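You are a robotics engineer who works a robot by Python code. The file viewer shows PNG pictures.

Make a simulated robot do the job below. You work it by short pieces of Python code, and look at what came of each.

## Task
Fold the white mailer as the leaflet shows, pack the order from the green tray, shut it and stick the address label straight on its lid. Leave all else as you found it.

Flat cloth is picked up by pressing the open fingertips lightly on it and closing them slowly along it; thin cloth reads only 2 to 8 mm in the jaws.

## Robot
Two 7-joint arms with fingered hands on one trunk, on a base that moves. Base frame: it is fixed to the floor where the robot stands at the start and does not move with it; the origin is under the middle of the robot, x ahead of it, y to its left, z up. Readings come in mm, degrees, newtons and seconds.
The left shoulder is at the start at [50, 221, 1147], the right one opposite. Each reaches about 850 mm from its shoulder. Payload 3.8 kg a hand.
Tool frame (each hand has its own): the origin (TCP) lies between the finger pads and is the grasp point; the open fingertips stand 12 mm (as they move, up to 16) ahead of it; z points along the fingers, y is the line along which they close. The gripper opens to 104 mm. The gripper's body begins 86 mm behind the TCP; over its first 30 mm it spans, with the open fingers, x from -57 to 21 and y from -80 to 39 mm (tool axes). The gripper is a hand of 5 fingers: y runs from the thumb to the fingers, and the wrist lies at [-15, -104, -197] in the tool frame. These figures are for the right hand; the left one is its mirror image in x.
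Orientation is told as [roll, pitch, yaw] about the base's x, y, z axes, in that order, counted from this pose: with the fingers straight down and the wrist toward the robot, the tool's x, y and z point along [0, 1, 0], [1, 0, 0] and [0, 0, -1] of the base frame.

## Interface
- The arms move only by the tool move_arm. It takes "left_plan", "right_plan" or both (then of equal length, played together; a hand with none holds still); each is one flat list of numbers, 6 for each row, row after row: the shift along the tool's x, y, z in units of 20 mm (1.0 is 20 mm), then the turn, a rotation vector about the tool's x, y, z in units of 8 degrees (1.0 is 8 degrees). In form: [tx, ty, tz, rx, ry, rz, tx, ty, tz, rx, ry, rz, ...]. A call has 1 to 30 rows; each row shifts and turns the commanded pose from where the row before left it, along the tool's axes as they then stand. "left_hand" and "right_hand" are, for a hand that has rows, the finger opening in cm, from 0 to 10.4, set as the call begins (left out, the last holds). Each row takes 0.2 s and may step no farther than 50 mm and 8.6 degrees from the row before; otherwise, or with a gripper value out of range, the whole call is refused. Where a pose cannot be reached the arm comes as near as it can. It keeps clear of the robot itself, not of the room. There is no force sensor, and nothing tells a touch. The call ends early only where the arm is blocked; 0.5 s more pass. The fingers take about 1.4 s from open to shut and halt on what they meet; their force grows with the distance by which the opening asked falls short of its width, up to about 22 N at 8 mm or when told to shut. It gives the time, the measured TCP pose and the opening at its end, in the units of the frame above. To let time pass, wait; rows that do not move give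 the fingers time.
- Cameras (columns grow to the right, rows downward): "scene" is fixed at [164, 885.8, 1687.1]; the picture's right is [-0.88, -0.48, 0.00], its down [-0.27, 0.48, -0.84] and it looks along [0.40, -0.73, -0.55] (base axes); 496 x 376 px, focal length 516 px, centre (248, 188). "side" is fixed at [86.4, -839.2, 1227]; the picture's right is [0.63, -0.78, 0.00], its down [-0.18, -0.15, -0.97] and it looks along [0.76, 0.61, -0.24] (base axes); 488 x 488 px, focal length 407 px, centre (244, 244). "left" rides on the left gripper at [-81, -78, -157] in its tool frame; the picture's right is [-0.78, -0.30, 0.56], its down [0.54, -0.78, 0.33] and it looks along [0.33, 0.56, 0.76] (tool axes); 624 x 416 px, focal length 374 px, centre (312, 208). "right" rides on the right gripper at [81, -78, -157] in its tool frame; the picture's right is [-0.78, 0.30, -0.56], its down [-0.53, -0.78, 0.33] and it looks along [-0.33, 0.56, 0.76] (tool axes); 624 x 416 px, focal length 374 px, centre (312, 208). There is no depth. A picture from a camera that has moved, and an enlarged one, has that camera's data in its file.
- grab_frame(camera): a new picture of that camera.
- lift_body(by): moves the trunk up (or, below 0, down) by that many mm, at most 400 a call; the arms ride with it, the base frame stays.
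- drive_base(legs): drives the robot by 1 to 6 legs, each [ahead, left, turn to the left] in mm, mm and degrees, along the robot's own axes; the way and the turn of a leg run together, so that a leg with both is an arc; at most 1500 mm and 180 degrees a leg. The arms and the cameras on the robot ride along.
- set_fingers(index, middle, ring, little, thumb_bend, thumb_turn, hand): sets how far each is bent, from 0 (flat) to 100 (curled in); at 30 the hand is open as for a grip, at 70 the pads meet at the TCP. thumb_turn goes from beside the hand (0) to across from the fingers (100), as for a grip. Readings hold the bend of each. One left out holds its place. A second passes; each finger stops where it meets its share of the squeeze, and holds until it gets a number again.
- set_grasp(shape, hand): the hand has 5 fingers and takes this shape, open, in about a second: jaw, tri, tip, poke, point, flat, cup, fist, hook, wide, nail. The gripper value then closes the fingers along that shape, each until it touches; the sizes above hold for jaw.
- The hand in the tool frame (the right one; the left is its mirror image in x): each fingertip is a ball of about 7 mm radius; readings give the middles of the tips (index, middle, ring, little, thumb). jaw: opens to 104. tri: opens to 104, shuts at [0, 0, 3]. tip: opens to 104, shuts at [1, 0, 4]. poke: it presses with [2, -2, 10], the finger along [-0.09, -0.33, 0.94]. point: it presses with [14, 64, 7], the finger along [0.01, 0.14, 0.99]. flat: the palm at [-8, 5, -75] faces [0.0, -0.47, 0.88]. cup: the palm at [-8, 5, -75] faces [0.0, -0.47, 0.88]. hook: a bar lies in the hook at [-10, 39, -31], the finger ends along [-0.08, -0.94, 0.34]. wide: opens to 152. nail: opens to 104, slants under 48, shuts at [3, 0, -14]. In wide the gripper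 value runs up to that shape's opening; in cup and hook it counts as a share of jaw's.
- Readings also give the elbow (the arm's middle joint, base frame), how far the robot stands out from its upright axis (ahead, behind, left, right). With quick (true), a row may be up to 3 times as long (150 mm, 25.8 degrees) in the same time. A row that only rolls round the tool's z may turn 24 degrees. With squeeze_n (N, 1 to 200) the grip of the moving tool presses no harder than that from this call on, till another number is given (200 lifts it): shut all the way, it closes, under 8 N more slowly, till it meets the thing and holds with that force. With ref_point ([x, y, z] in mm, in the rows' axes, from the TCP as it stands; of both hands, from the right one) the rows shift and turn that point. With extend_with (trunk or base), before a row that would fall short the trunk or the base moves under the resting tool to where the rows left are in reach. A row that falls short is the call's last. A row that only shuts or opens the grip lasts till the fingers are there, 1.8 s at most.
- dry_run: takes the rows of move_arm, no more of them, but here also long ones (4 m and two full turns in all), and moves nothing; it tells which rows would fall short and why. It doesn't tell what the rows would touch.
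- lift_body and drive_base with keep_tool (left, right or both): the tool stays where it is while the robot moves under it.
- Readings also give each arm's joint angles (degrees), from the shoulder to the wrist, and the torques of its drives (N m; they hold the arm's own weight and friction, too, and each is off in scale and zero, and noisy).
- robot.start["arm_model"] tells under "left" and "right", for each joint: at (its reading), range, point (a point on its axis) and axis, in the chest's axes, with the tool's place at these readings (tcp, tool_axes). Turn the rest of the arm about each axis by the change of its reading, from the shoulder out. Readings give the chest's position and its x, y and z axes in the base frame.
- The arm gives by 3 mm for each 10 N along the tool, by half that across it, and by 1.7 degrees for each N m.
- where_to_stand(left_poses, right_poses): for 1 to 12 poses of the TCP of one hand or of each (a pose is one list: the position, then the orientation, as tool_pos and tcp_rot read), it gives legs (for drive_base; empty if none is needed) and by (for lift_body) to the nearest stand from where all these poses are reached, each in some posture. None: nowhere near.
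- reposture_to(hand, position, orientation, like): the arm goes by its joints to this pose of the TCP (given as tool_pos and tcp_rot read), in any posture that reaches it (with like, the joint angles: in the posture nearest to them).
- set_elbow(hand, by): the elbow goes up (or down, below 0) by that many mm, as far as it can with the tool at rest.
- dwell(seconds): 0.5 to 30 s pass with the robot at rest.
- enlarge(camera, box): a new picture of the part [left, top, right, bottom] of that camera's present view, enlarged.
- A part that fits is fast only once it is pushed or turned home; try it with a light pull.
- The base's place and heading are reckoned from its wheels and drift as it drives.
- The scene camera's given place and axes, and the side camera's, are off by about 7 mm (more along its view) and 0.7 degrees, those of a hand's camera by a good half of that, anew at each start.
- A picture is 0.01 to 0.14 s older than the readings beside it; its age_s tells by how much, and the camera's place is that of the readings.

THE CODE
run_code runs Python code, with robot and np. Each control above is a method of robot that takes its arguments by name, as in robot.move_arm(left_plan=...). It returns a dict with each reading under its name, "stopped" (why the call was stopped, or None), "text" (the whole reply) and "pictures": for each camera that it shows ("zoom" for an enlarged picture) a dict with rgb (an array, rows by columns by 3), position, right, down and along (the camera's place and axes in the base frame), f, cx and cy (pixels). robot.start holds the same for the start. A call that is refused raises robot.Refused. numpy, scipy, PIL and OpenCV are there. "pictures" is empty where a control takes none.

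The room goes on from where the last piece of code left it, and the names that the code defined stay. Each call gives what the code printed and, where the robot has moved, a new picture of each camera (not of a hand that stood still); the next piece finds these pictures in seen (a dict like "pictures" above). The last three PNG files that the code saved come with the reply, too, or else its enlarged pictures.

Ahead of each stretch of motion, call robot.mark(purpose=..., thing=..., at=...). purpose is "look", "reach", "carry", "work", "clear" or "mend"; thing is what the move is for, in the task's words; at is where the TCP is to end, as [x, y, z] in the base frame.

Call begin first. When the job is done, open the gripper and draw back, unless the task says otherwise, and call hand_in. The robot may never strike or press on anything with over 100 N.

Request:
begin()

```text
The code runs in /workdir/runs/start0.
t: 0.0
left_tool_pos: [597.2, -1.7, 1105.8]
left_tcp_rot: [0.0, 0.0, 0.1]
left_finger_gap: 103.7
left_shape: jaw
left_bend: [30.0, 30.0, 30.0, 30.0, 30.0, 97.0]
left_fingertips: [[-6.0, 57.9, 3.5], [11.0, 58.8, 3.9], [28.0, 59.9, -0.4], [43.4, 57.8, -19.3], [0.5, -58.9, 1.8]]
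left_joint angles: [77.5, -5.3, -30.0, 80.4, 12.3, -110.9, 32.8]
left_joint torques: [17.52, -4.31, 2.36, 4.21, -0.52, 0.26, -0.14]
left_elbow: [330.2, 177.7, 1069.2]
right_tool_pos: [403.2, -460.1, 1131.0]
right_tcp_rot: [0.0, 0.1, 0.0]
right_finger_gap: 103.4
right_shape: jaw
right_bend: [30.0, 30.0, 30.0, 30.0, 30.0, 97.0]
right_fingertips: [[5.8, 57.9, 3.0], [-11.1, 58.7, 3.6], [-27.7, 58.0, 0.6], [-43.0, 56.5, -18.8], [-0.2, -59.5, 2.3]]
right_joint angles: [24.4, 68.9, 33.3, 111.5, 75.1, -107.1, 9.5]
right_joint torques: [5.67, 10.49, 9.77, 1.75, 0.03, 0.83, -0.03]
right_elbow: [97.9, -498.0, 1067.0]
trunk travel left (down, up): [-225.0, 231.0]
robot x, y, heading: [-0.7, -2.1, 0.1]
stands out: [673.0, 316.0, 290.0, 565.0]
chest position: [10.5, 0.2, 1151.6]
chest axes: [[0.99, 0.0, -0.1411], [0.0, 1.0, 0.0001], [0.1411, -0.0001, 0.99]]
at 0 s; pictures: scene, right, left, side
```

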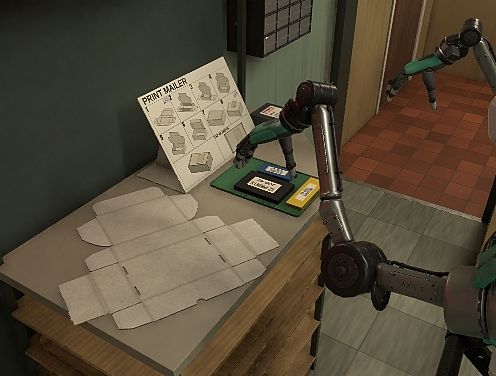

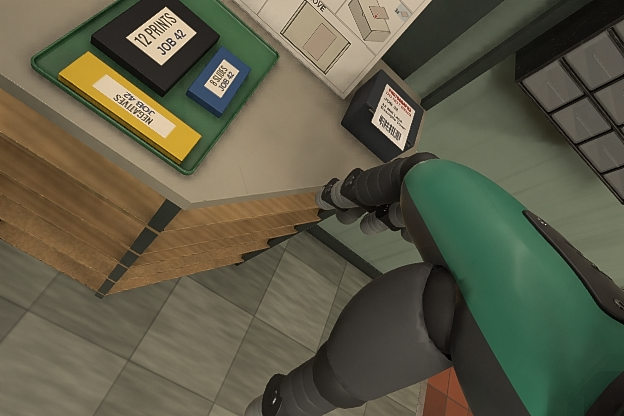

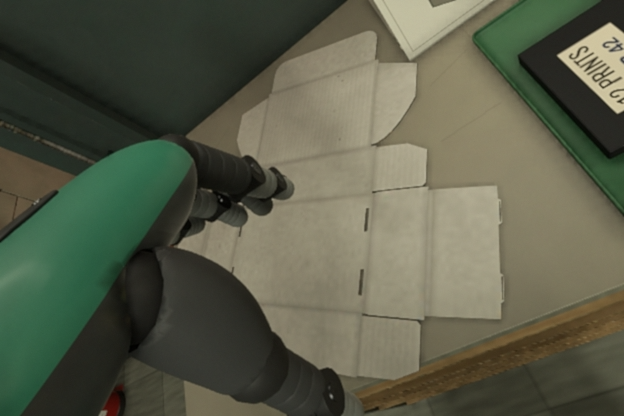

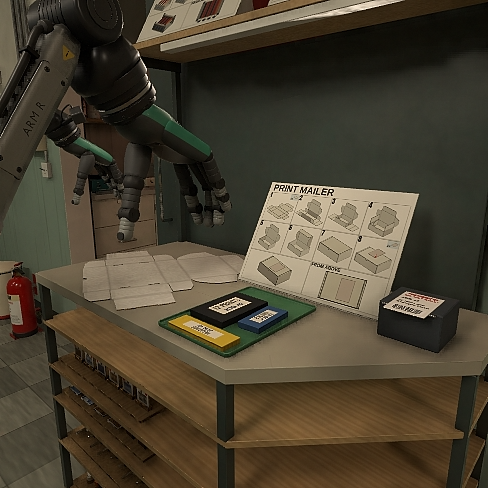

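```python
from PIL import Image
import pickle
def sv(p,name,sc=1):
    im=Image.fromarray(p['rgb'])
    if sc!=1: im=im.resize((int(im.width*sc),int(im.height*sc)),Image.LANCZOS)
    im.save(name)
print(robot.start.keys())
r=robot.enlarge(camera='side',box=[235,175,425,325]); print(r['text']); z=r['pictures']['zoom']; print(z['rgb'].shape); sv(z,'a.png',2)
r=robot.enlarge(camera='scene',box=[130,50,265,200]); z=r['pictures']['zoom']; sv(z,'b.png',2)
print(robot.start['arm_model'])
for k,p in robot.start['pictures'].items():
    print(k,{a:b for a,b in p.items() if a!='rgb'})
```

```text
dict_keys(['stopped', 'text', 't', 'left_tool_pos', 'left_tcp_rot', 'left_finger_gap', 'left_shape', 'left_bend', 'left_fingertips', 'left_joint angles', 'left_joint torques', 'left_elbow', 'right_tool_pos', 'right_tcp_rot', 'right_finger_gap', 'right_shape', 'right_bend', 'right_fingertips', 'right_joint angles', 'right_joint torques', 'right_elbow', 'trunk travel left (down, up)', 'robot x, y, heading', 'stands out', 'chest position', 'chest axes', 'pictures', 'arm_model'])
2.57 times; it has an f, cx and cy of its own
(488, 488, 3)
{'left': {'at': [77.54, -5.32, -29.96, 80.38, 12.33, -110.9, 32.79], 'range': [[-66.0, 170.0], [-23.0, 147.0], [-147.0, 147.0], [2.0, 144.0], [-164.0, 164.0], [-115.0, 115.0], [-172.0, 172.0]], 'point': [[39.7, 152.2, 0.2], [39.7, 221.3, 0.2], [124.9, 213.1, -18.6], [327.8, 179.5, -37.1], [387.2, 126.2, 37.2], [454.5, 13.4, 217.4], [493.5, 13.4, 178.6]], 'axis': [[0.0, -1.0, 0.0001], [0.2155, 0.0001, 0.9765], [-0.9723, 0.0927, 0.2146], [-0.186, -0.8627, -0.4703], [-0.302, 0.5056, -0.8082], [-0.3814, -0.841, -0.3837], [-0.7085, -0.0007, 0.7057]], 'slides': [False, False, False, False, False, False, False], 'tcp': [585.8, -1.5, 36.9], 'tool_axes': [[-0.001, 1.0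, 0.0], [0.99, 0.001, 0.1411], [0.1411, 0.0001, -0.99]]}, 'right': {'at': [24.41, 68.86, 33.31, 111.47, 75.06, -107.14, 9.46], 'range': [[-66.0, 170.0], [-23.0, 147.0], [-147.0, 147.0], [2.0, 144.0], [-164.0, 164.0], [-115.0, 115.0], [-172.0, 172.0]], 'point': [[39.7, -151.9, 0.2], [39.7, -220.9, 0.3], [52.7, -302.7, -28.5], [99.5, -499.2, -71.6], [157.4, -510.5, 20.1], [259.2, -475.5, 215.4], [298.2, -475.5, 176.6]], 'axis': [[0.0, -1.0, 0.0001], [-0.9105, 0.0, -0.4134], [0.1491, -0.9328, -0.3282], [-0.8223, -0.3013, 0.4827], [0.4565, 0.1571, 0.8757], [0.1162, -0.9864, 0.1164], [0.7084, 0.0002, -0.7058]], 'slides': [False, False, False, False, False, False, False], 'tcp': [390.4, -460.4, 34.9], 'tool_axes': [[-0.0002, 1.0, 0.0001], [0.99, 0.0002, 0.141], [0.141, 0.0001, -0.99]]}}
scene {'position': array([ 164. ,  885.8, 1687.1]), 'right': array([-0.8752, -0.4838,  0.    ]), 'down': array([-0.2652,  0.4797, -0.8364]), 'along': array([ 0.4046, -0.732 , -0.5481]), 'f': 516.5, 'cx': 248.0, 'cy': 188.0, 'age_s': 0.093}
right {'position': array([ 324.8, -379.8, 1286.4]), 'right': array([ 0.2975, -0.776 ,  0.5562]), 'down': array([-0.7764, -0.5357, -0.332 ]), 'along': array([ 0.5556, -0.3331, -0.7618]), 'f': 373.8, 'cx': 312.0, 'cy': 208.0, 'age_s': 0.019}
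left {'position': array([ 517.5,  -82.5, 1262.4]), 'right': array([-0.2966, -0.7761, -0.5564]), 'down': array([-0.7766,  0.5352, -0.3324]), 'along': array([ 0.5558,  0.3335, -0.7615]), 'f': 373.8, 'cx': 312.0, 'cy': 208.0, 'age_s': 0.028}
side {'position': array([  86.4, -839.2, 1227. ]), 'right': array([ 0.6289, -0.7775,  0.    ]), 'down': array([-0.1846, -0.1493, -0.9714]), 'along': array([ 0.7552,  0.611 , -0.2374]), 'f': 406.7, 'cx': 244.0, 'cy': 244.0, 'age_s': 0.064}
at 0 s; pictures: a.png, b.png
```

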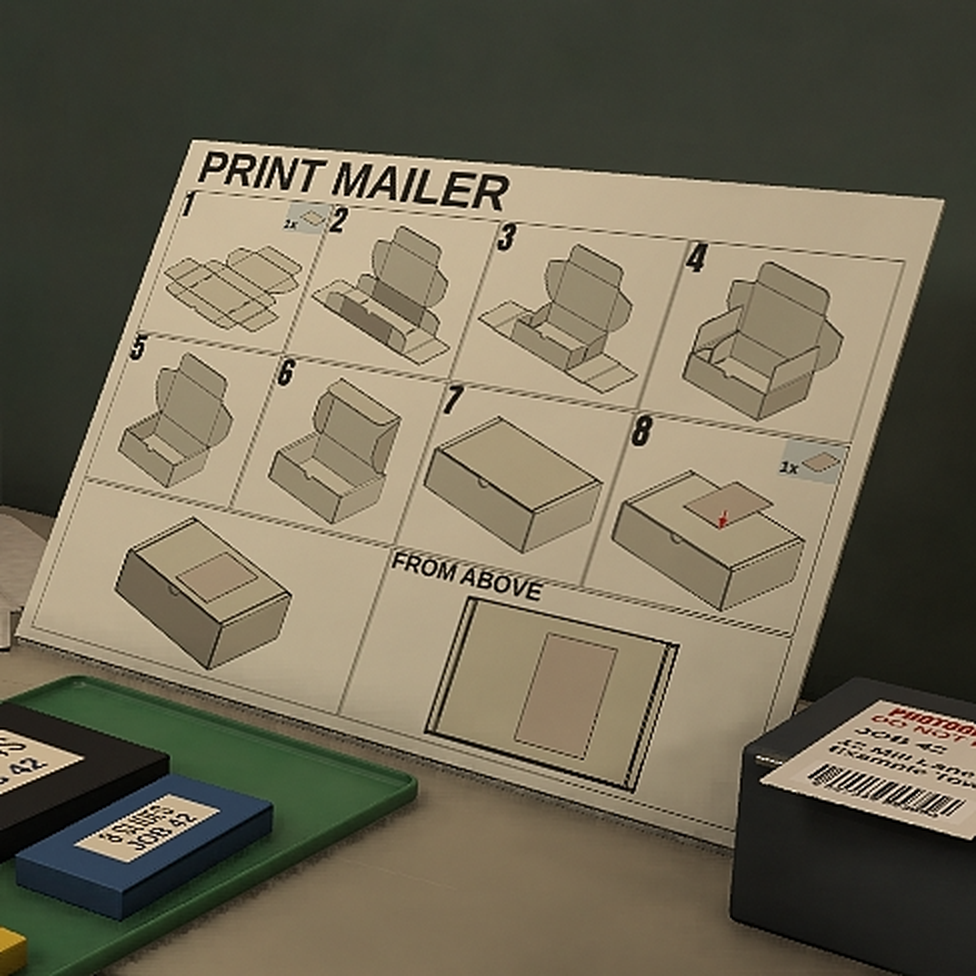

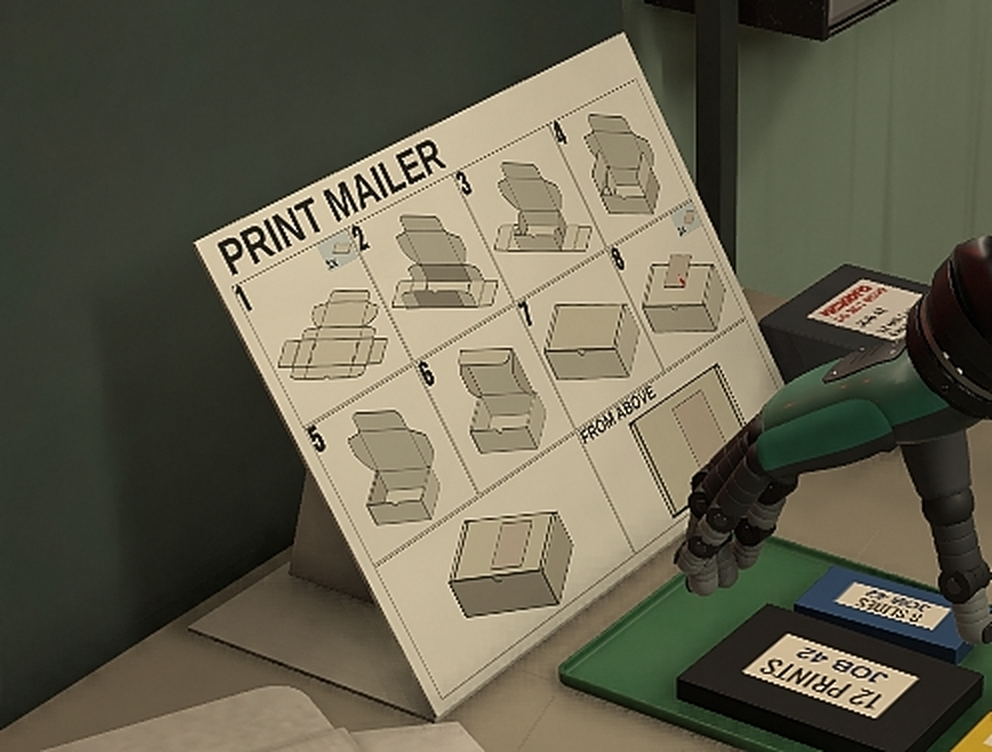

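```python
def zoom(cam,box,name,sc=2):
    z=robot.enlarge(camera=cam,box=box)['pictures']['zoom']; sv(z,name,sc); return z
zoom('side',[258,188,338,268],'a.png')
zoom('side',[330,192,415,277],'b.png')
zoom('side',[250,235,380,310],'c.png',2.5)
```

```text
at 0 s; pictures: a.png, b.png, c.png
```

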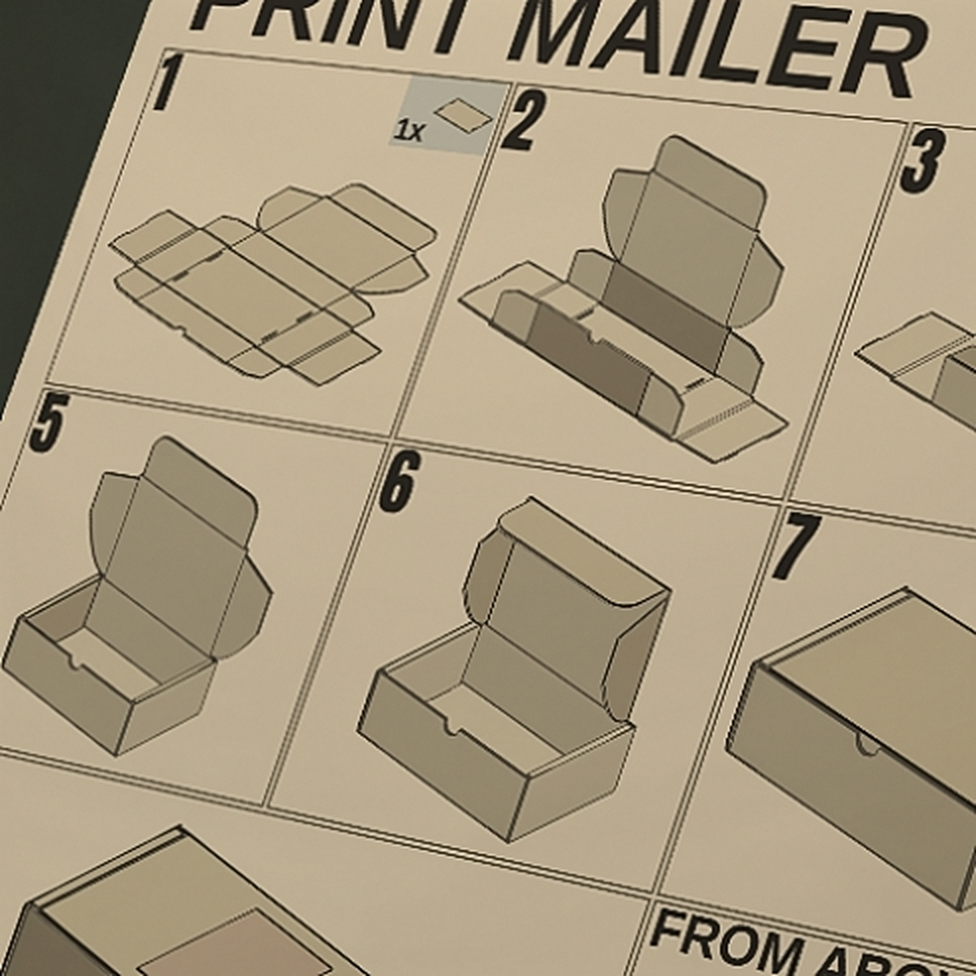

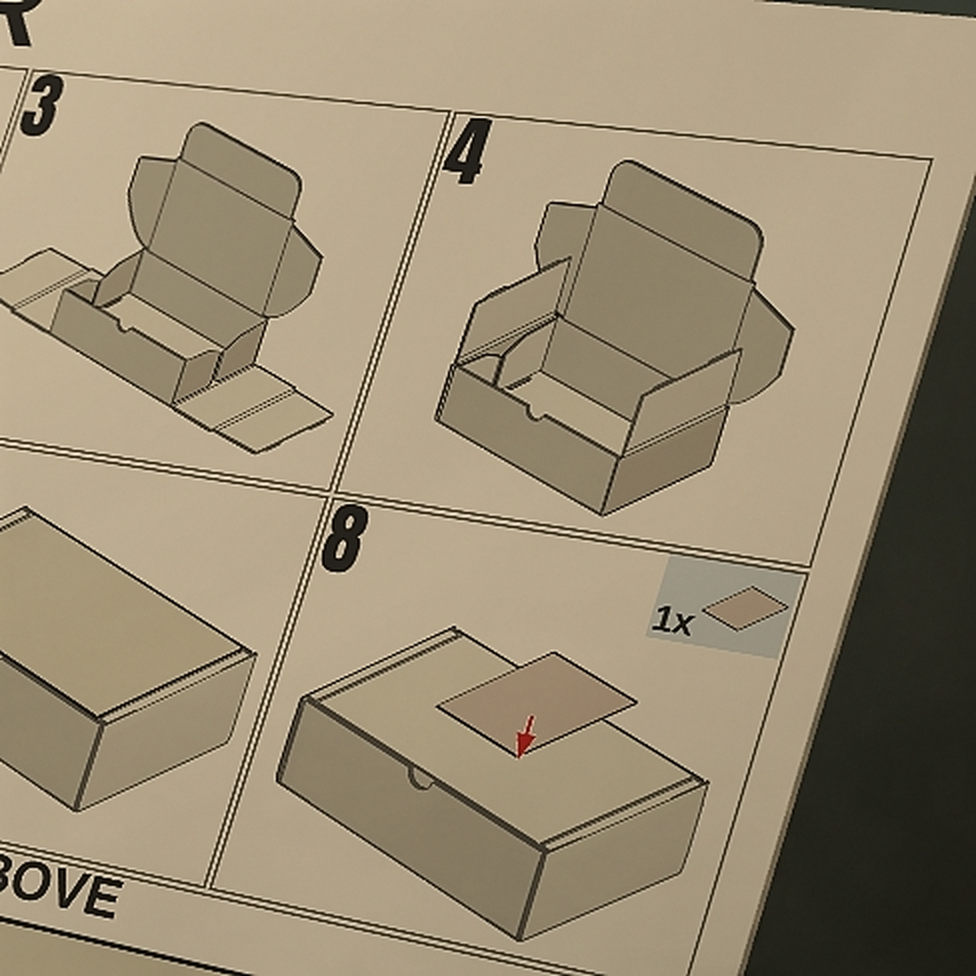

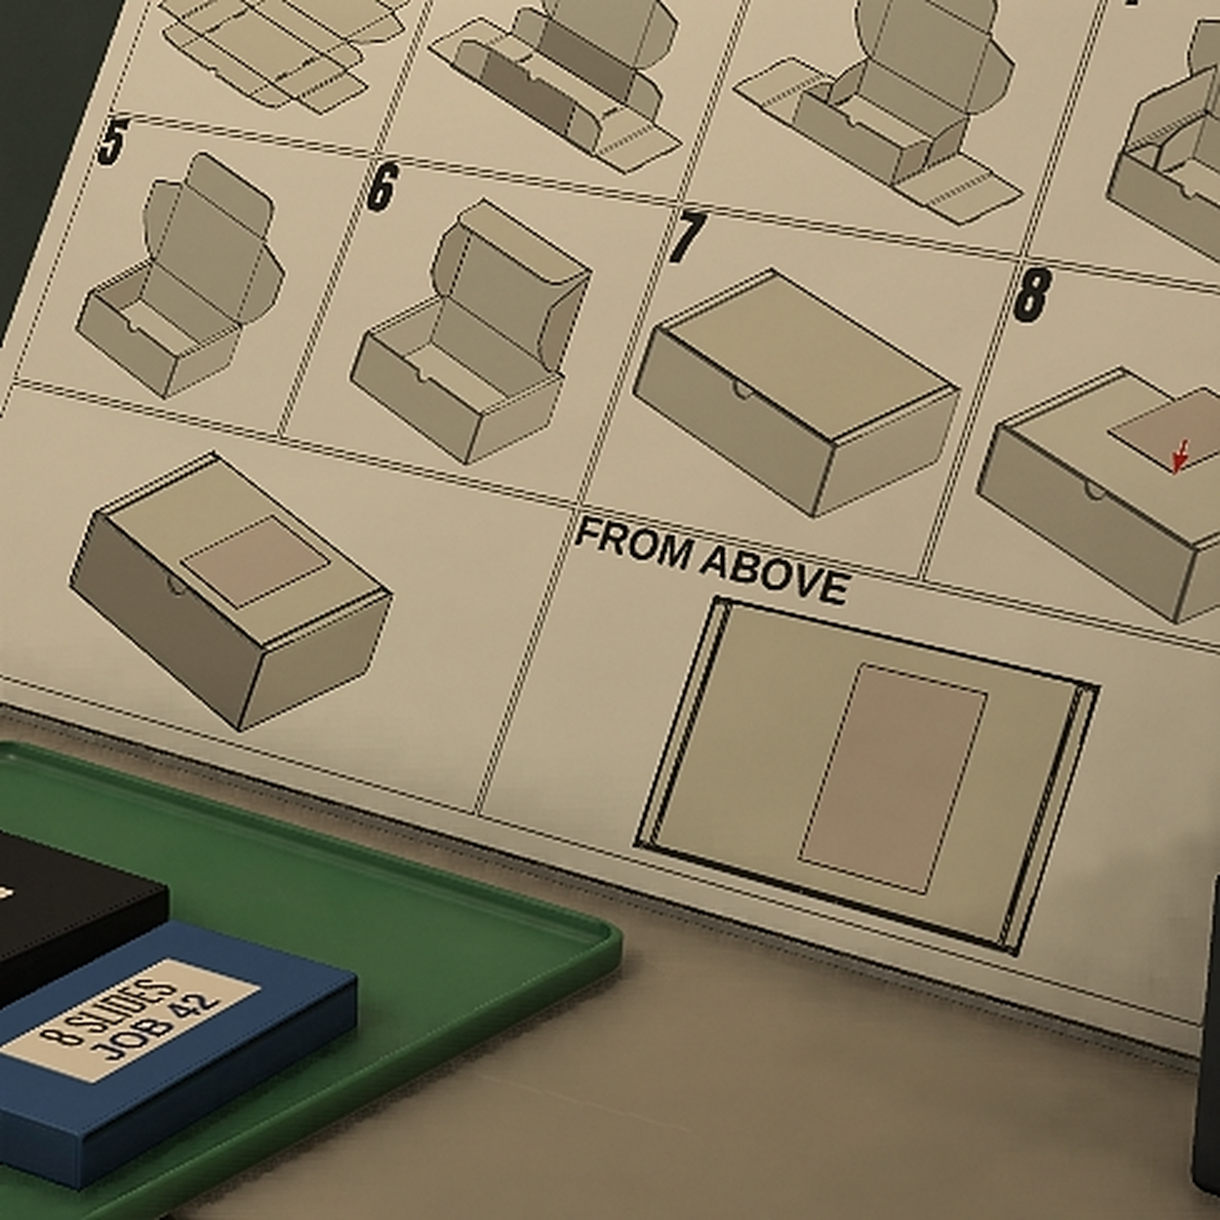

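```python
Zs=zoom('scene',[50,170,290,340],'a.png',2.5)
Zl=zoom('left',[200,20,520,400],'b.png',2.5)
Zd=zoom('side',[370,275,470,365],'c.png',2)
```

```text
at 0 s; pictures: a.png, b.png, c.png
```

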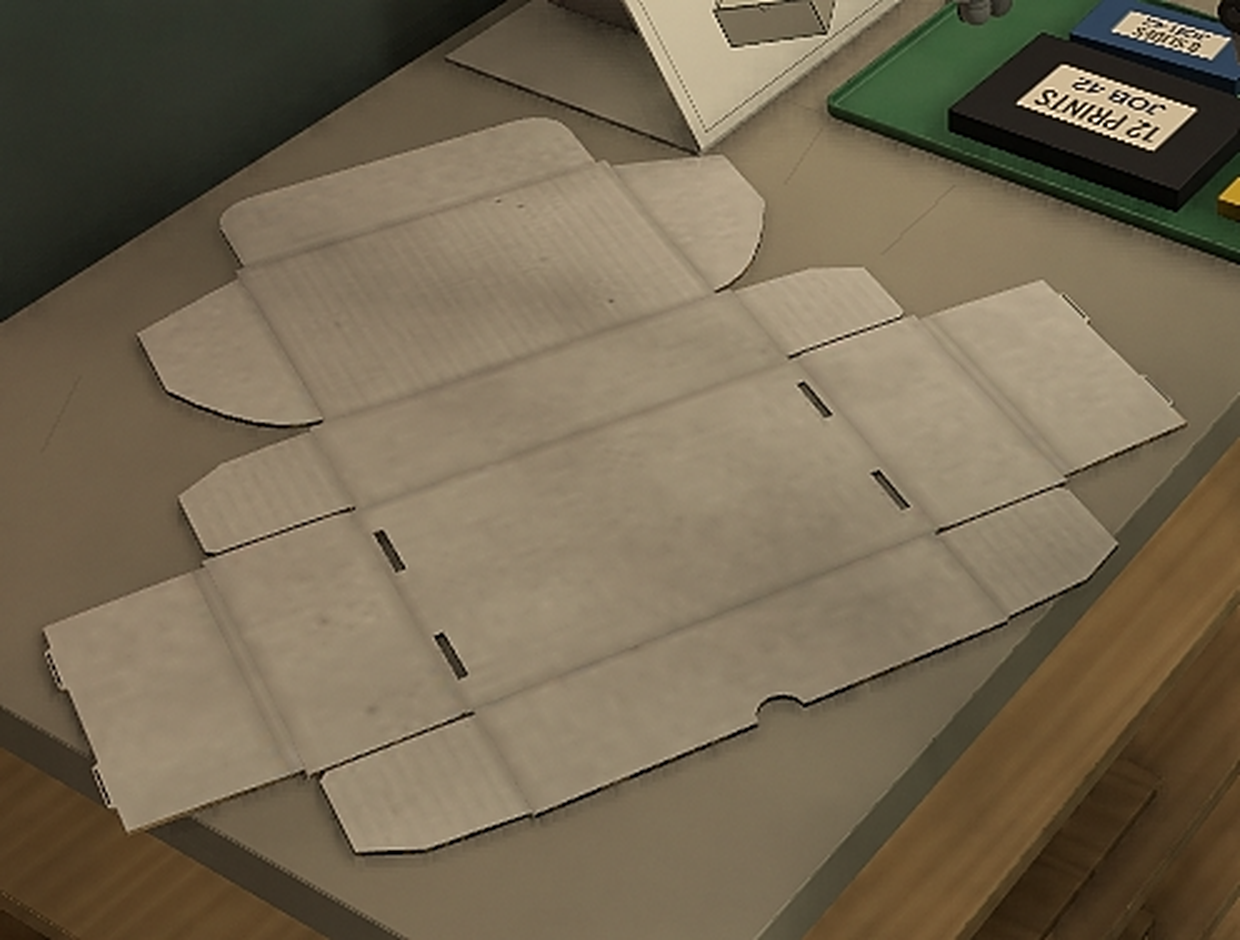

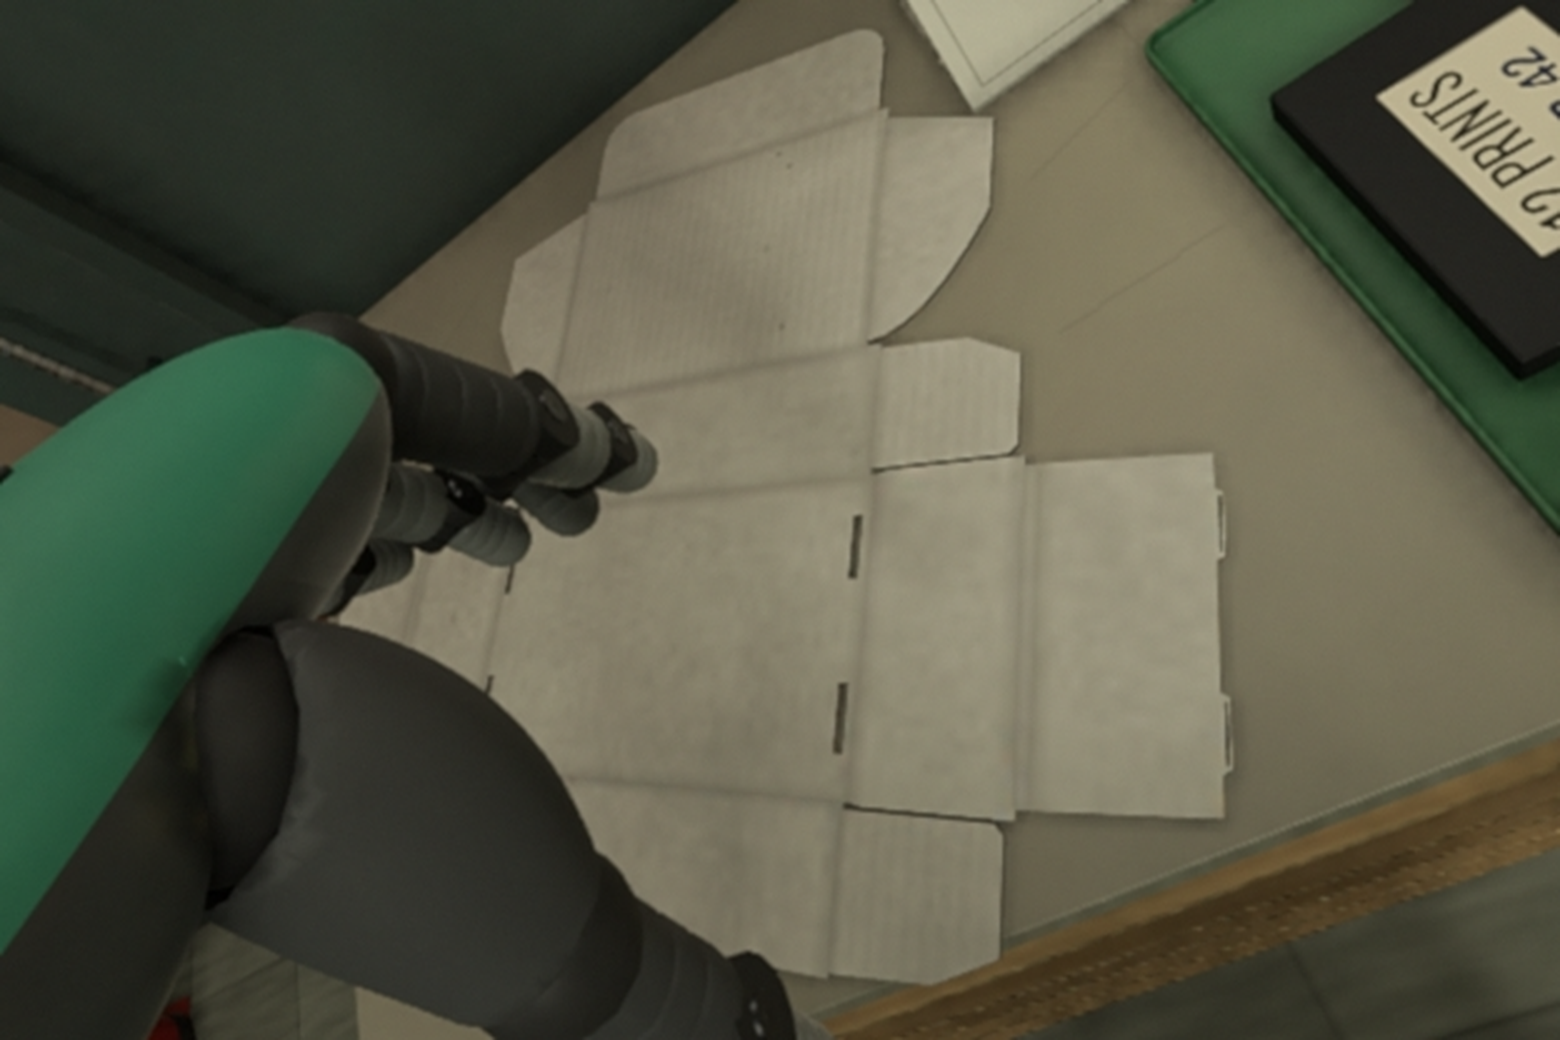

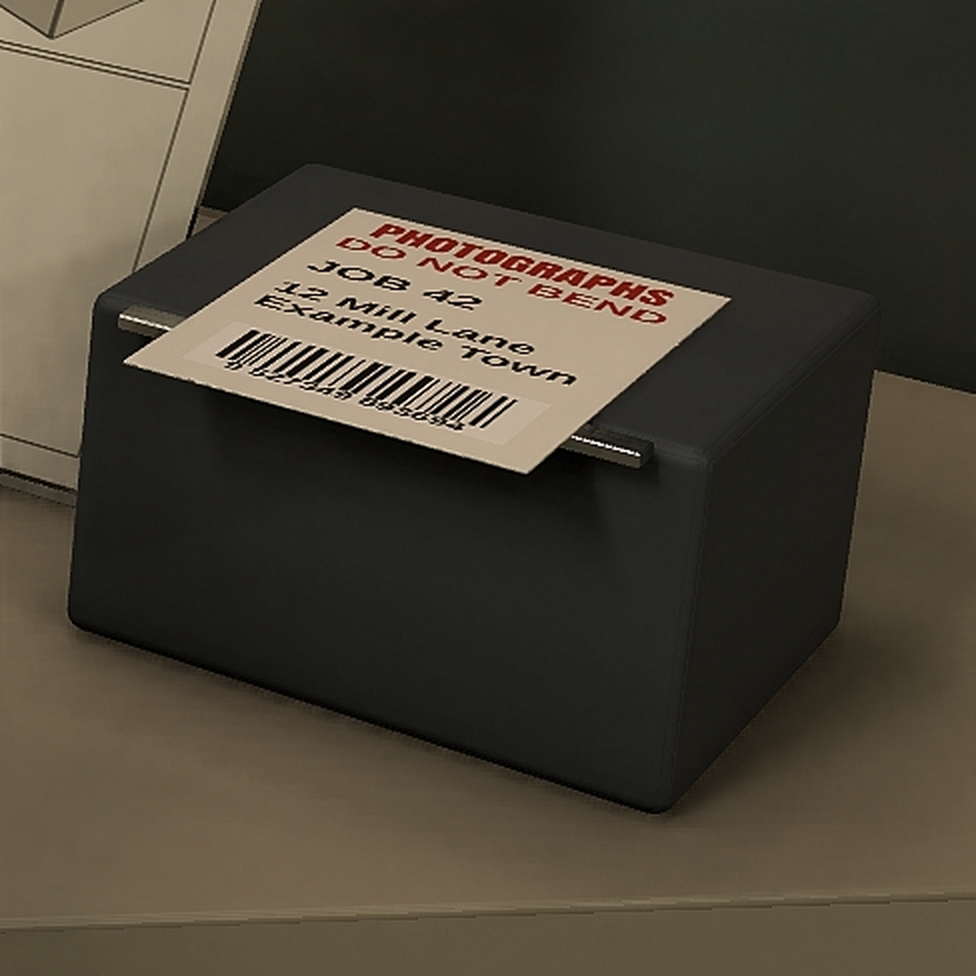

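```python
np.set_printoptions(precision=1,suppress=True,linewidth=150)
def ray(p,u,v,sc=1):
    u=u/sc; v=v/sc
    d=np.array(p['along'])+np.array(p['right'])*(u-p['cx'])/p['f']+np.array(p['down'])*(v-p['cy'])/p['f']
    return np.array(p['position'],float),d/np.linalg.norm(d)
def tri(*rays):
    A=np.zeros((3,3));b=np.zeros(3)
    for o,d in rays:
        M=np.eye(3)-np.outer(d,d);A+=M;b+=M@o
    x=np.linalg.solve(A,b)
    return x,[float(np.linalg.norm(np.cross(x-o,d))) for o,d in rays]
def onz(r,z):
    o,d=r; return o+d*(z-o[2])/d[2]
def proj(p,X,sc=1):
    X=np.asarray(X,float)-np.array(p['position'])
    z=X@np.array(p['along'])
    return np.stack([(X@np.array(p['right']))/z*p['f']+p['cx'],(X@np.array(p['down']))/z*p['f']+p['cy']],-1)*sc
cs={'Rin_b':((1045,281),(1213,453)),'Rin_f':((1186,423),(1224,817)),'Rb_b':((789,357),(873,471)),'Rb_f':((936,533),(845,805)),
's1':((802,383),(857,516)),'s2':((828,415),(853,577)),'s3':((876,471),(843,684)),'s4':((906,508),(837,753)),
'Rear':((724,155),(993,118)),'Rlid':((608,162),(887,110)),'Llid':((237,270),(590,203)),'Lear':((137,335),(515,260)),'leaf':((699,152),(975,108)),'Rfe':((1117,543),(999,958))}
for k,(a,b) in cs.items():
    x,e=tri(ray(Zs,*a,2.5),ray(Zl,*b,2.5)); print(k,x,np.round(e,1))
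Zsd=zoom('side',[70,230,270,330],'a.png',3)
Zr=zoom('right',[20,0,300,200],'b.png',2)
Zr2=zoom('right',[320,50,450,180],'c.png',2)
S0=robot.start['pictures']
```

```text
Rin_b [ 705.6 -117.1  840.7] [0.6 0.6]
Rin_f [584.5 -45.5 842.7] [2.3 2.3]
Rb_b [785.    8.8 846.2] [0.7 0.7]
Rb_f [650.3  87.5 846.7] [1.2 1.2]
s1 [766.9  25.1 848.2] [1.1 1.1]
s2 [741.3  40.  847.8] [0.2 0.2]
s3 [697.6  65.3 848.7] [0.2 0.2]
s4 [671.2  80.9 848.4] [0.5 0.5]
Rear [ 921.4 -130.5  846. ] [3.2 3.2]
Rlid [973.  -90.9 848.2] [3.5 3.5]
Llid [1076.7   93.5  854.4] [3. 3.]
Lear [1081.6  160.9  855.2] [3.2 3.2]
leaf [ 935.9 -126.8  845.4] [3.1 3.1]
Rfe [572.3  52.3 846.6] [2.4 2.4]
at 0 s; pictures: a.png, b.png, c.png
```

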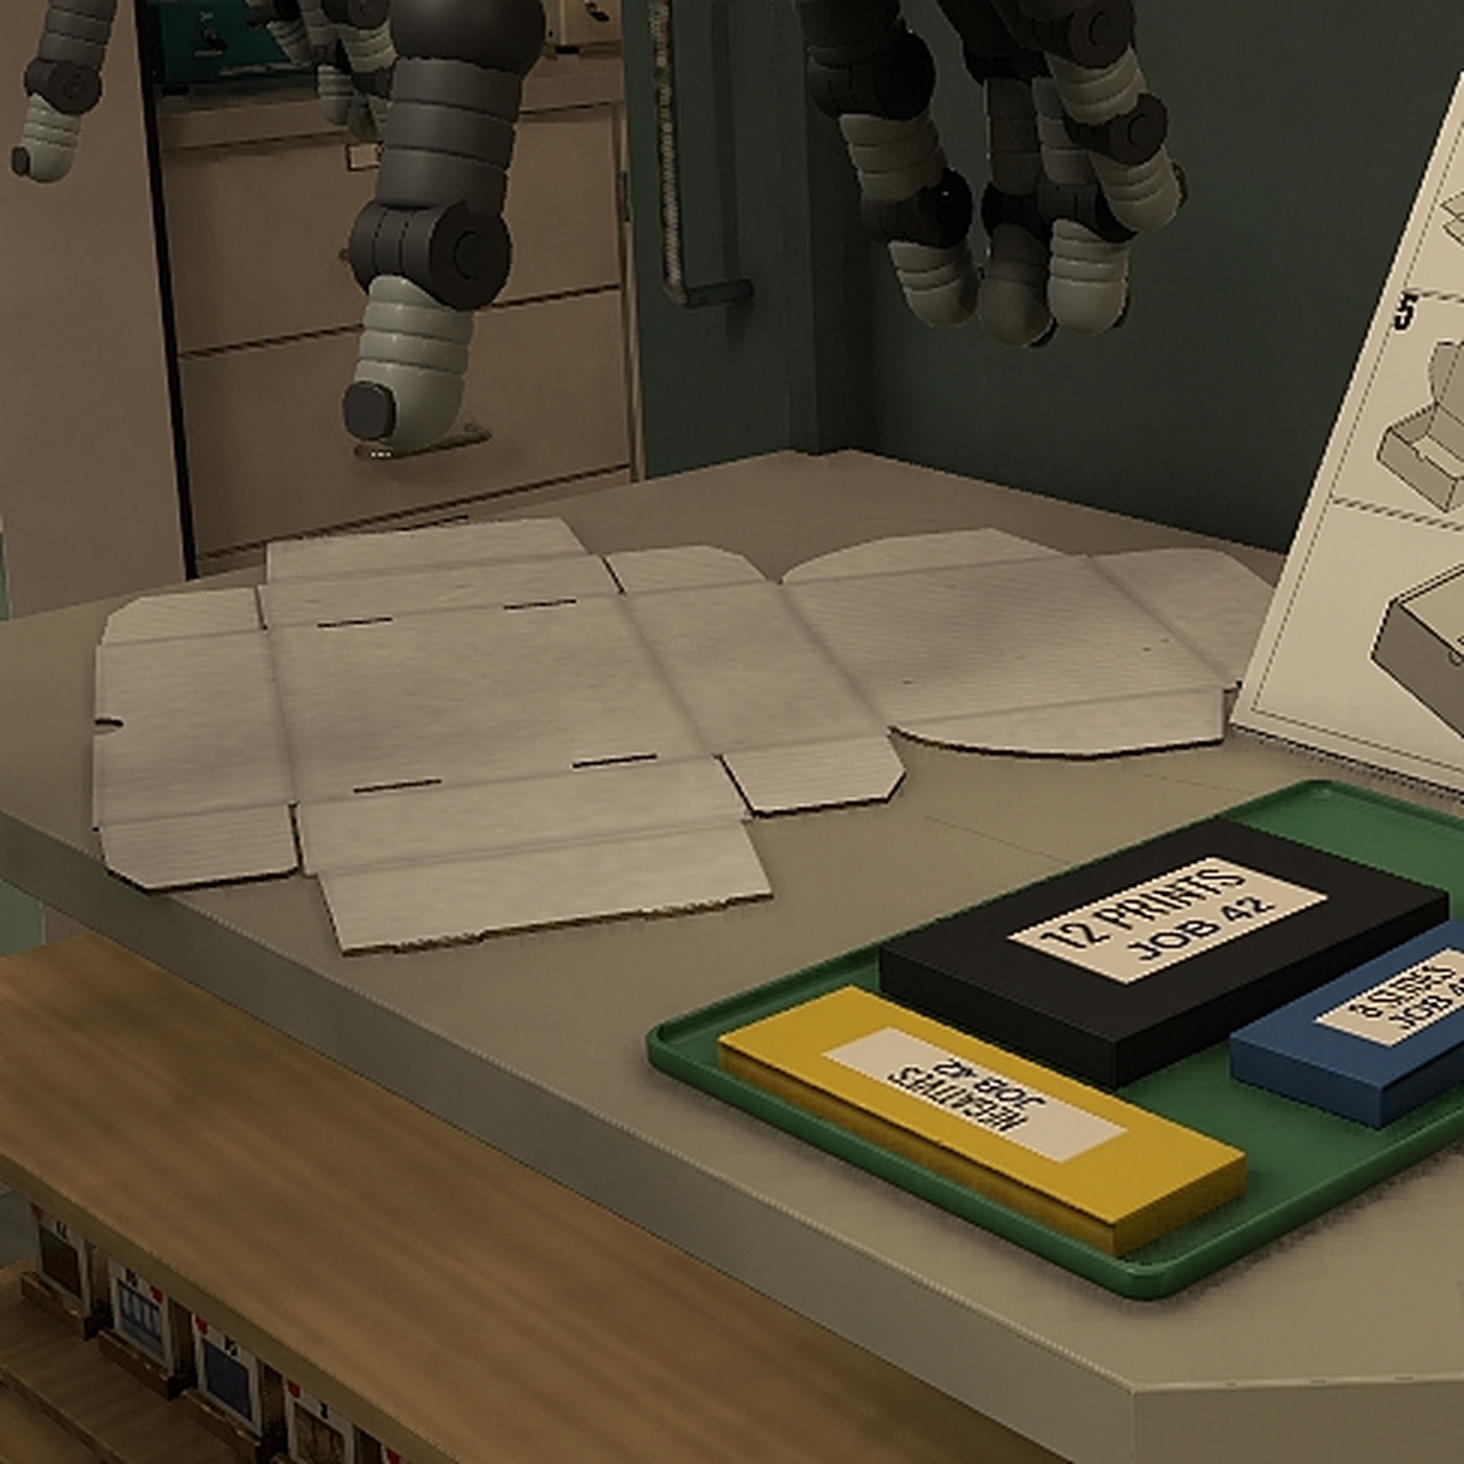

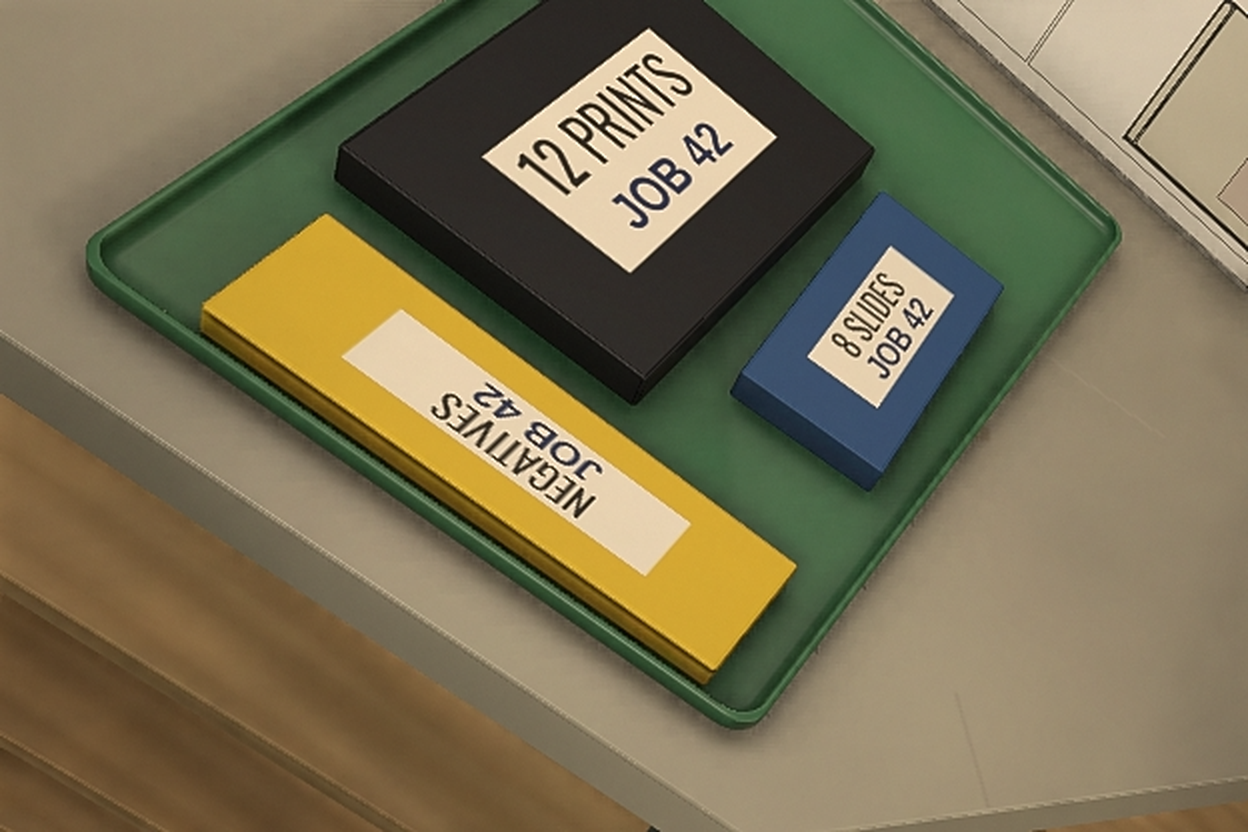

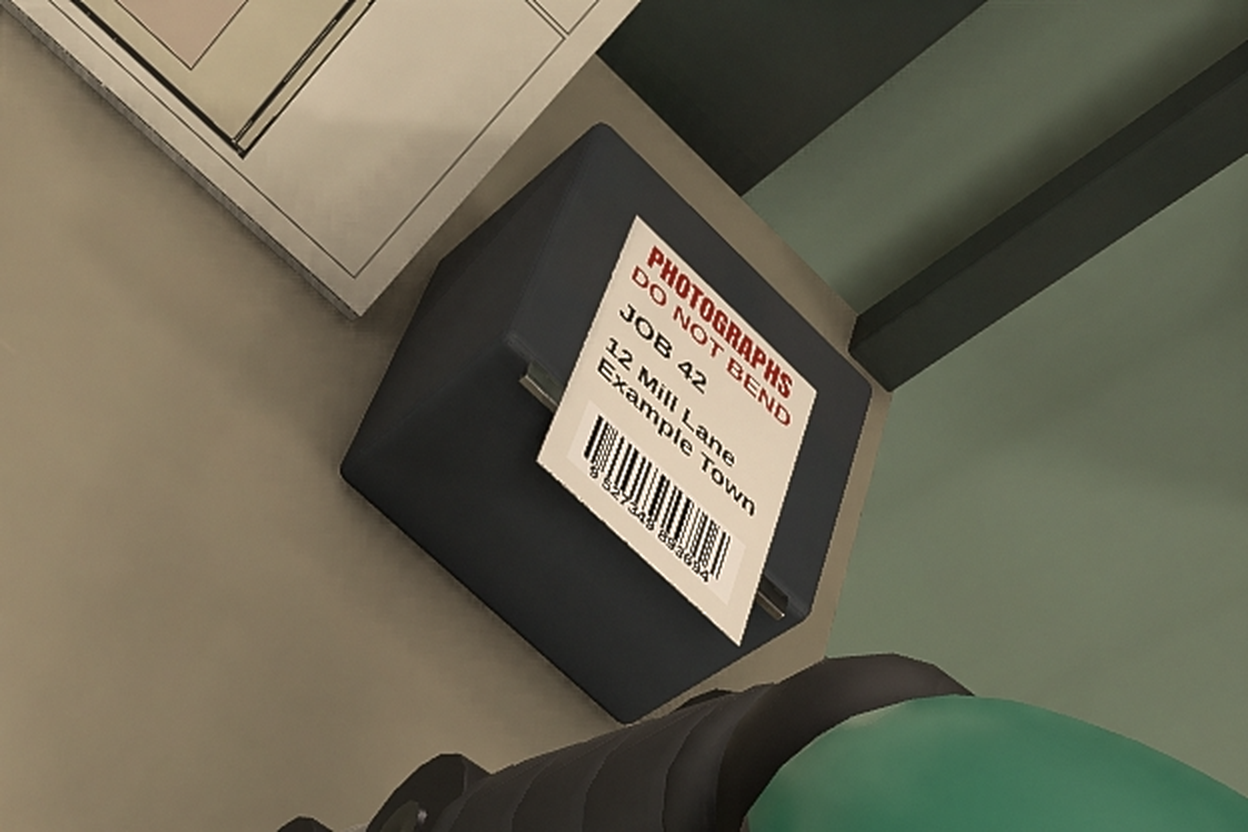

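```python
from scipy.optimize import least_squares
from scipy.spatial.transform import Rotation as Rot
import cv2
V={'Zs':(Zs,2.5,'scene'),'Zl':(Zl,2.5,'left'),'Zsd':(Zsd,3,'side'),'Zr':(Zr,2,'right'),'Zr2':(Zr2,2,'right'),'Zd':(Zd,2,'side')}
obs={k:{'Zs':a,'Zl':b} for k,(a,b) in cs.items()}
for k,v in {'Rin_b':(771,893),'Rin_f':(343,950),'Rb_b':(720,756),'Rb_f':(297,803),'s1':(656,756),'s2':(574,765),'s3':(440,781),'s4':(354,790),'Rear':(1223,738),'leaf':(1231,724),'Lear':(993,529),'Llid':(1090,556)}.items(): obs[k]['Zsd']=v
obs['Lb_b']={'Zsd':(622,592),'Zs':(355,508)}
obs['Lb_f']={'Zsd':(265,628),'Zs':(473,712)}
obs['Lin_b']={'Zsd':(561,518),'Zs':(43,628)}
obs['Lin_f']={'Zsd':(266,543),'Zs':(127,832)}
obs['l1']={'Zsd':(576,601),'Zs':(381,532)};obs['l2']={'Zsd':(504,607),'Zs':(401,570)};obs['l3']={'Zsd':(391,619),'Zs':(439,634)};obs['l4']={'Zsd':(318,626),'Zs':(463,677)}
flat=[k for k in obs if k!='leaf']
obs['kl1']={'Zsd':(1007,936),'Zr':(483,156),'Zs':(1148,152),'Zl':(1543,257)}
obs['kl2']={'Zsd':(1128,983),'Zr':(630,273),'Zs':(1198,112)}
obs['kl3']={'Zsd':(1327,897),'Zr':(777,137),'Zs':(1062,65),'Zl':(1524,7)}
obs['kl4']={'Zsd':(1212,857),'Zr':(649,29),'Zs':(1017,103),'Zl':(1377,97)}
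obs['k1']={'Zsd':(880,948),'Zr':(340,147),'Zs':(1181,190)}
obs['k2']={'Zsd':(1116,1042),'Zr':(641,377)}
obs['k3']={'Zsd':(1447,890),'Zr':(874,148),'Zs':(1043,34)}
obs['k4']={'Zsd':(1212,821),'Zs':(949,106),'Zl':(1272,98)}
for i,(a,b) in enumerate(zip([(719,1037),(1115,1222),(1245,1153),(853,986)],[(203,303),(714,671),(796,566),(327,214)])): obs[f'y{i+1}']={'Zsd':a,'Zr':b}
obs['b1']={'Zsd':(1230,1034),'Zr':(741,375)};obs['b2']={'Zsd':(1382,1090),'Zr':(884,473)}
for i,(a,b) in enumerate(zip([(355,208),(732,297),(526,473),(124,362)],[(637,215),(817,384),(741,645),(537,461)])): obs[f'lab{i+1}']={'Zd':a,'Zr2':b}
cams=['scene','side','left','right']
def adj(p,c):
    R=Rot.from_rotvec(np.radians(c[3:])).as_matrix()
    q=dict(p); q['position']=np.array(p['position'])+c[:3]
    for a in('right','down','along'): q[a]=R@np.array(p[a])
    return q
keys=list(obs)
X0=np.array([tri(*[ray(V[v][0],*uv,V[v][1]) for v,uv in obs[k].items()])[0] for k in keys])
def res(x):
    C=x[:24].reshape(4,6); zf=x[24]; X=x[25:].reshape(-1,3); r=[]
    for i,c in enumerate(cams):
        s=1 if i<2 else 0.55
        r+=list(C[i,:3]/(5*s))+list(C[i,3:]/(0.5*s))
    P={v:adj(V[v][0],C[cams.index(V[v][2])]) for v in V}
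    for j,k in enumerate(keys):
        for v,uv in obs[k].items(): r+=list((proj(P[v],X[j],V[v][1])-uv)/2.0)
        if k in flat: r.append((X[j,2]-zf)/0.7)
    for grp in (['kl1','kl2','kl3','kl4','k1','k2','k3','k4'],['y1','y2','y3','y4'],['b1','b2'],['lab1','lab2','lab3','lab4']):
        zz=np.array([X[keys.index(k),2] for k in grp]); r+=list((zz-zz.mean())/0.5)
    return np.array(r)
sol=least_squares(res,np.r_[np.zeros(24),846,X0.ravel()],loss='soft_l1')
C=sol.x[:24].reshape(4,6); print(np.round(C,2).tolist(),sol.x[24],np.sqrt(np.mean(sol.fun**2)))
PT=dict(zip(keys,sol.x[25:].reshape(-1,3)))
for k in keys: print(k,PT[k])
CC=dict(zip(cams,C))
def topview(p,z,x0,x1,y0,y1,s=1.5):
    xs=np.arange(x1,x0,-1/s); ys=np.arange(y1,y0,-1/s)
    G=np.stack(np.broadcast_arrays(xs[:,None],ys[None,:],z),-1)
    uv=proj(p,G).astype(np.float32)-0.5
    im=cv2.remap(p['rgb'],uv[...,0],uv[...,1],cv2.INTER_CUBIC).copy()
    for x in range(int(np.ceil(x0/100))*100,int(x1),100):
        cv2.line(im,(0,int((x1-x)*s)),(im.shape[1],int((x1-x)*s)),(0,255,255),1); cv2.putText(im,str(x),(2,int((x1-x)*s)-2),0,0.45,(0,255,255))
    for y in range(int(np.ceil(y0/100))*100,int(y1),100):
        cv2.line(im,(int((y1-y)*s),0),(int((y1-y)*s),im.shape[0]),(0,255,255),1); cv2.putText(im,str(y),(int((y1-y)*s)+2,12),0,0.45,(0,255,255))
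    return im
Image.fromarray(topview(adj(S0['scene'],CC['scene']),sol.x[24],450,1300,-800,600,1)).save('a.png')
Image.fromarray(topview(adj(Zs,CC['scene']),sol.x[24],500,1200,-200,500,1.8)).save('b.png')
Image.fromarray(topview(adj(S0['side'],CC['side']),sol.x[24]-3,450,1300,-800,600,1)).save('c.png')
```

```text
[[-1.72, 1.07, 1.99, -0.61, 0.42, -0.03], [-1.03, 5.06, -0.76, -0.11, 0.08, 0.31], [0.54, -2.26, -5.95, -0.28, 0.31, -0.26], [0.27, 0.36, 3.5, 0.03, -0.33, 0.22]] 853.2640669818386 0.4924493054344309
Rin_b [ 695.2 -120.5  853.3]
Rin_f [577.9 -52.  853.1]
Rb_b [775.9   0.2 852.7]
Rb_f [644.5  77.  852.9]
s1 [758.8  16.2 853.4]
s2 [733.   31.2 853.4]
s3 [690.8  55.6 853.4]
s4 [664.9  70.9 853.4]
Rear [ 909.  -135.4  853.4]
Rlid [961.3 -97.3 853.3]
Llid [1070.    82.8  853. ]
Lear [1074.9  150.3  853.2]
leaf [ 920.8 -130.4  854.9]
Rfe [567.2  42.8 853.2]
Lb_b [889.4 198.9 853.6]
Lb_f [758.4 275.2 853.3]
Lin_b [955.9 328.6 853.2]
Lin_f [837.4 397.7 853.4]
l1 [868.5 205.1 853.3]
l2 [842.6 221.5 853.5]
l3 [801.1 245.3 853.3]
l4 [775.1 260.9 853.3]
kl1 [ 688.9 -236.2  870.4]
kl2 [ 686.2 -287.7  870.3]
kl3 [ 775.6 -292.1  870.6]
kl4 [ 778.8 -241.2  870.4]
k1 [ 659.5 -210.7  870.1]
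k2 [ 655.4 -310.2  869.9]
k3 [ 803.4 -317.9  870.5]
k4 [ 807.4 -217.3  870.2]
y1 [ 591.6 -217.   866.5]
y2 [ 582.8 -376.3  866.4]
y3 [ 631.5 -378.1  866.5]
y4 [ 640.  -219.9  866.5]
b1 [ 681.2 -330.9  868.2]
b2 [ 682.5 -384.2  867.9]
lab1 [ 923.7 -588.6  925.5]
lab2 [ 922.1 -664.2  925.1]
lab3 [ 804.6 -658.1  925.6]
lab4 [ 808.6 -582.2  925.5]
at 0 s; pictures: a.png, b.png, c.png
```

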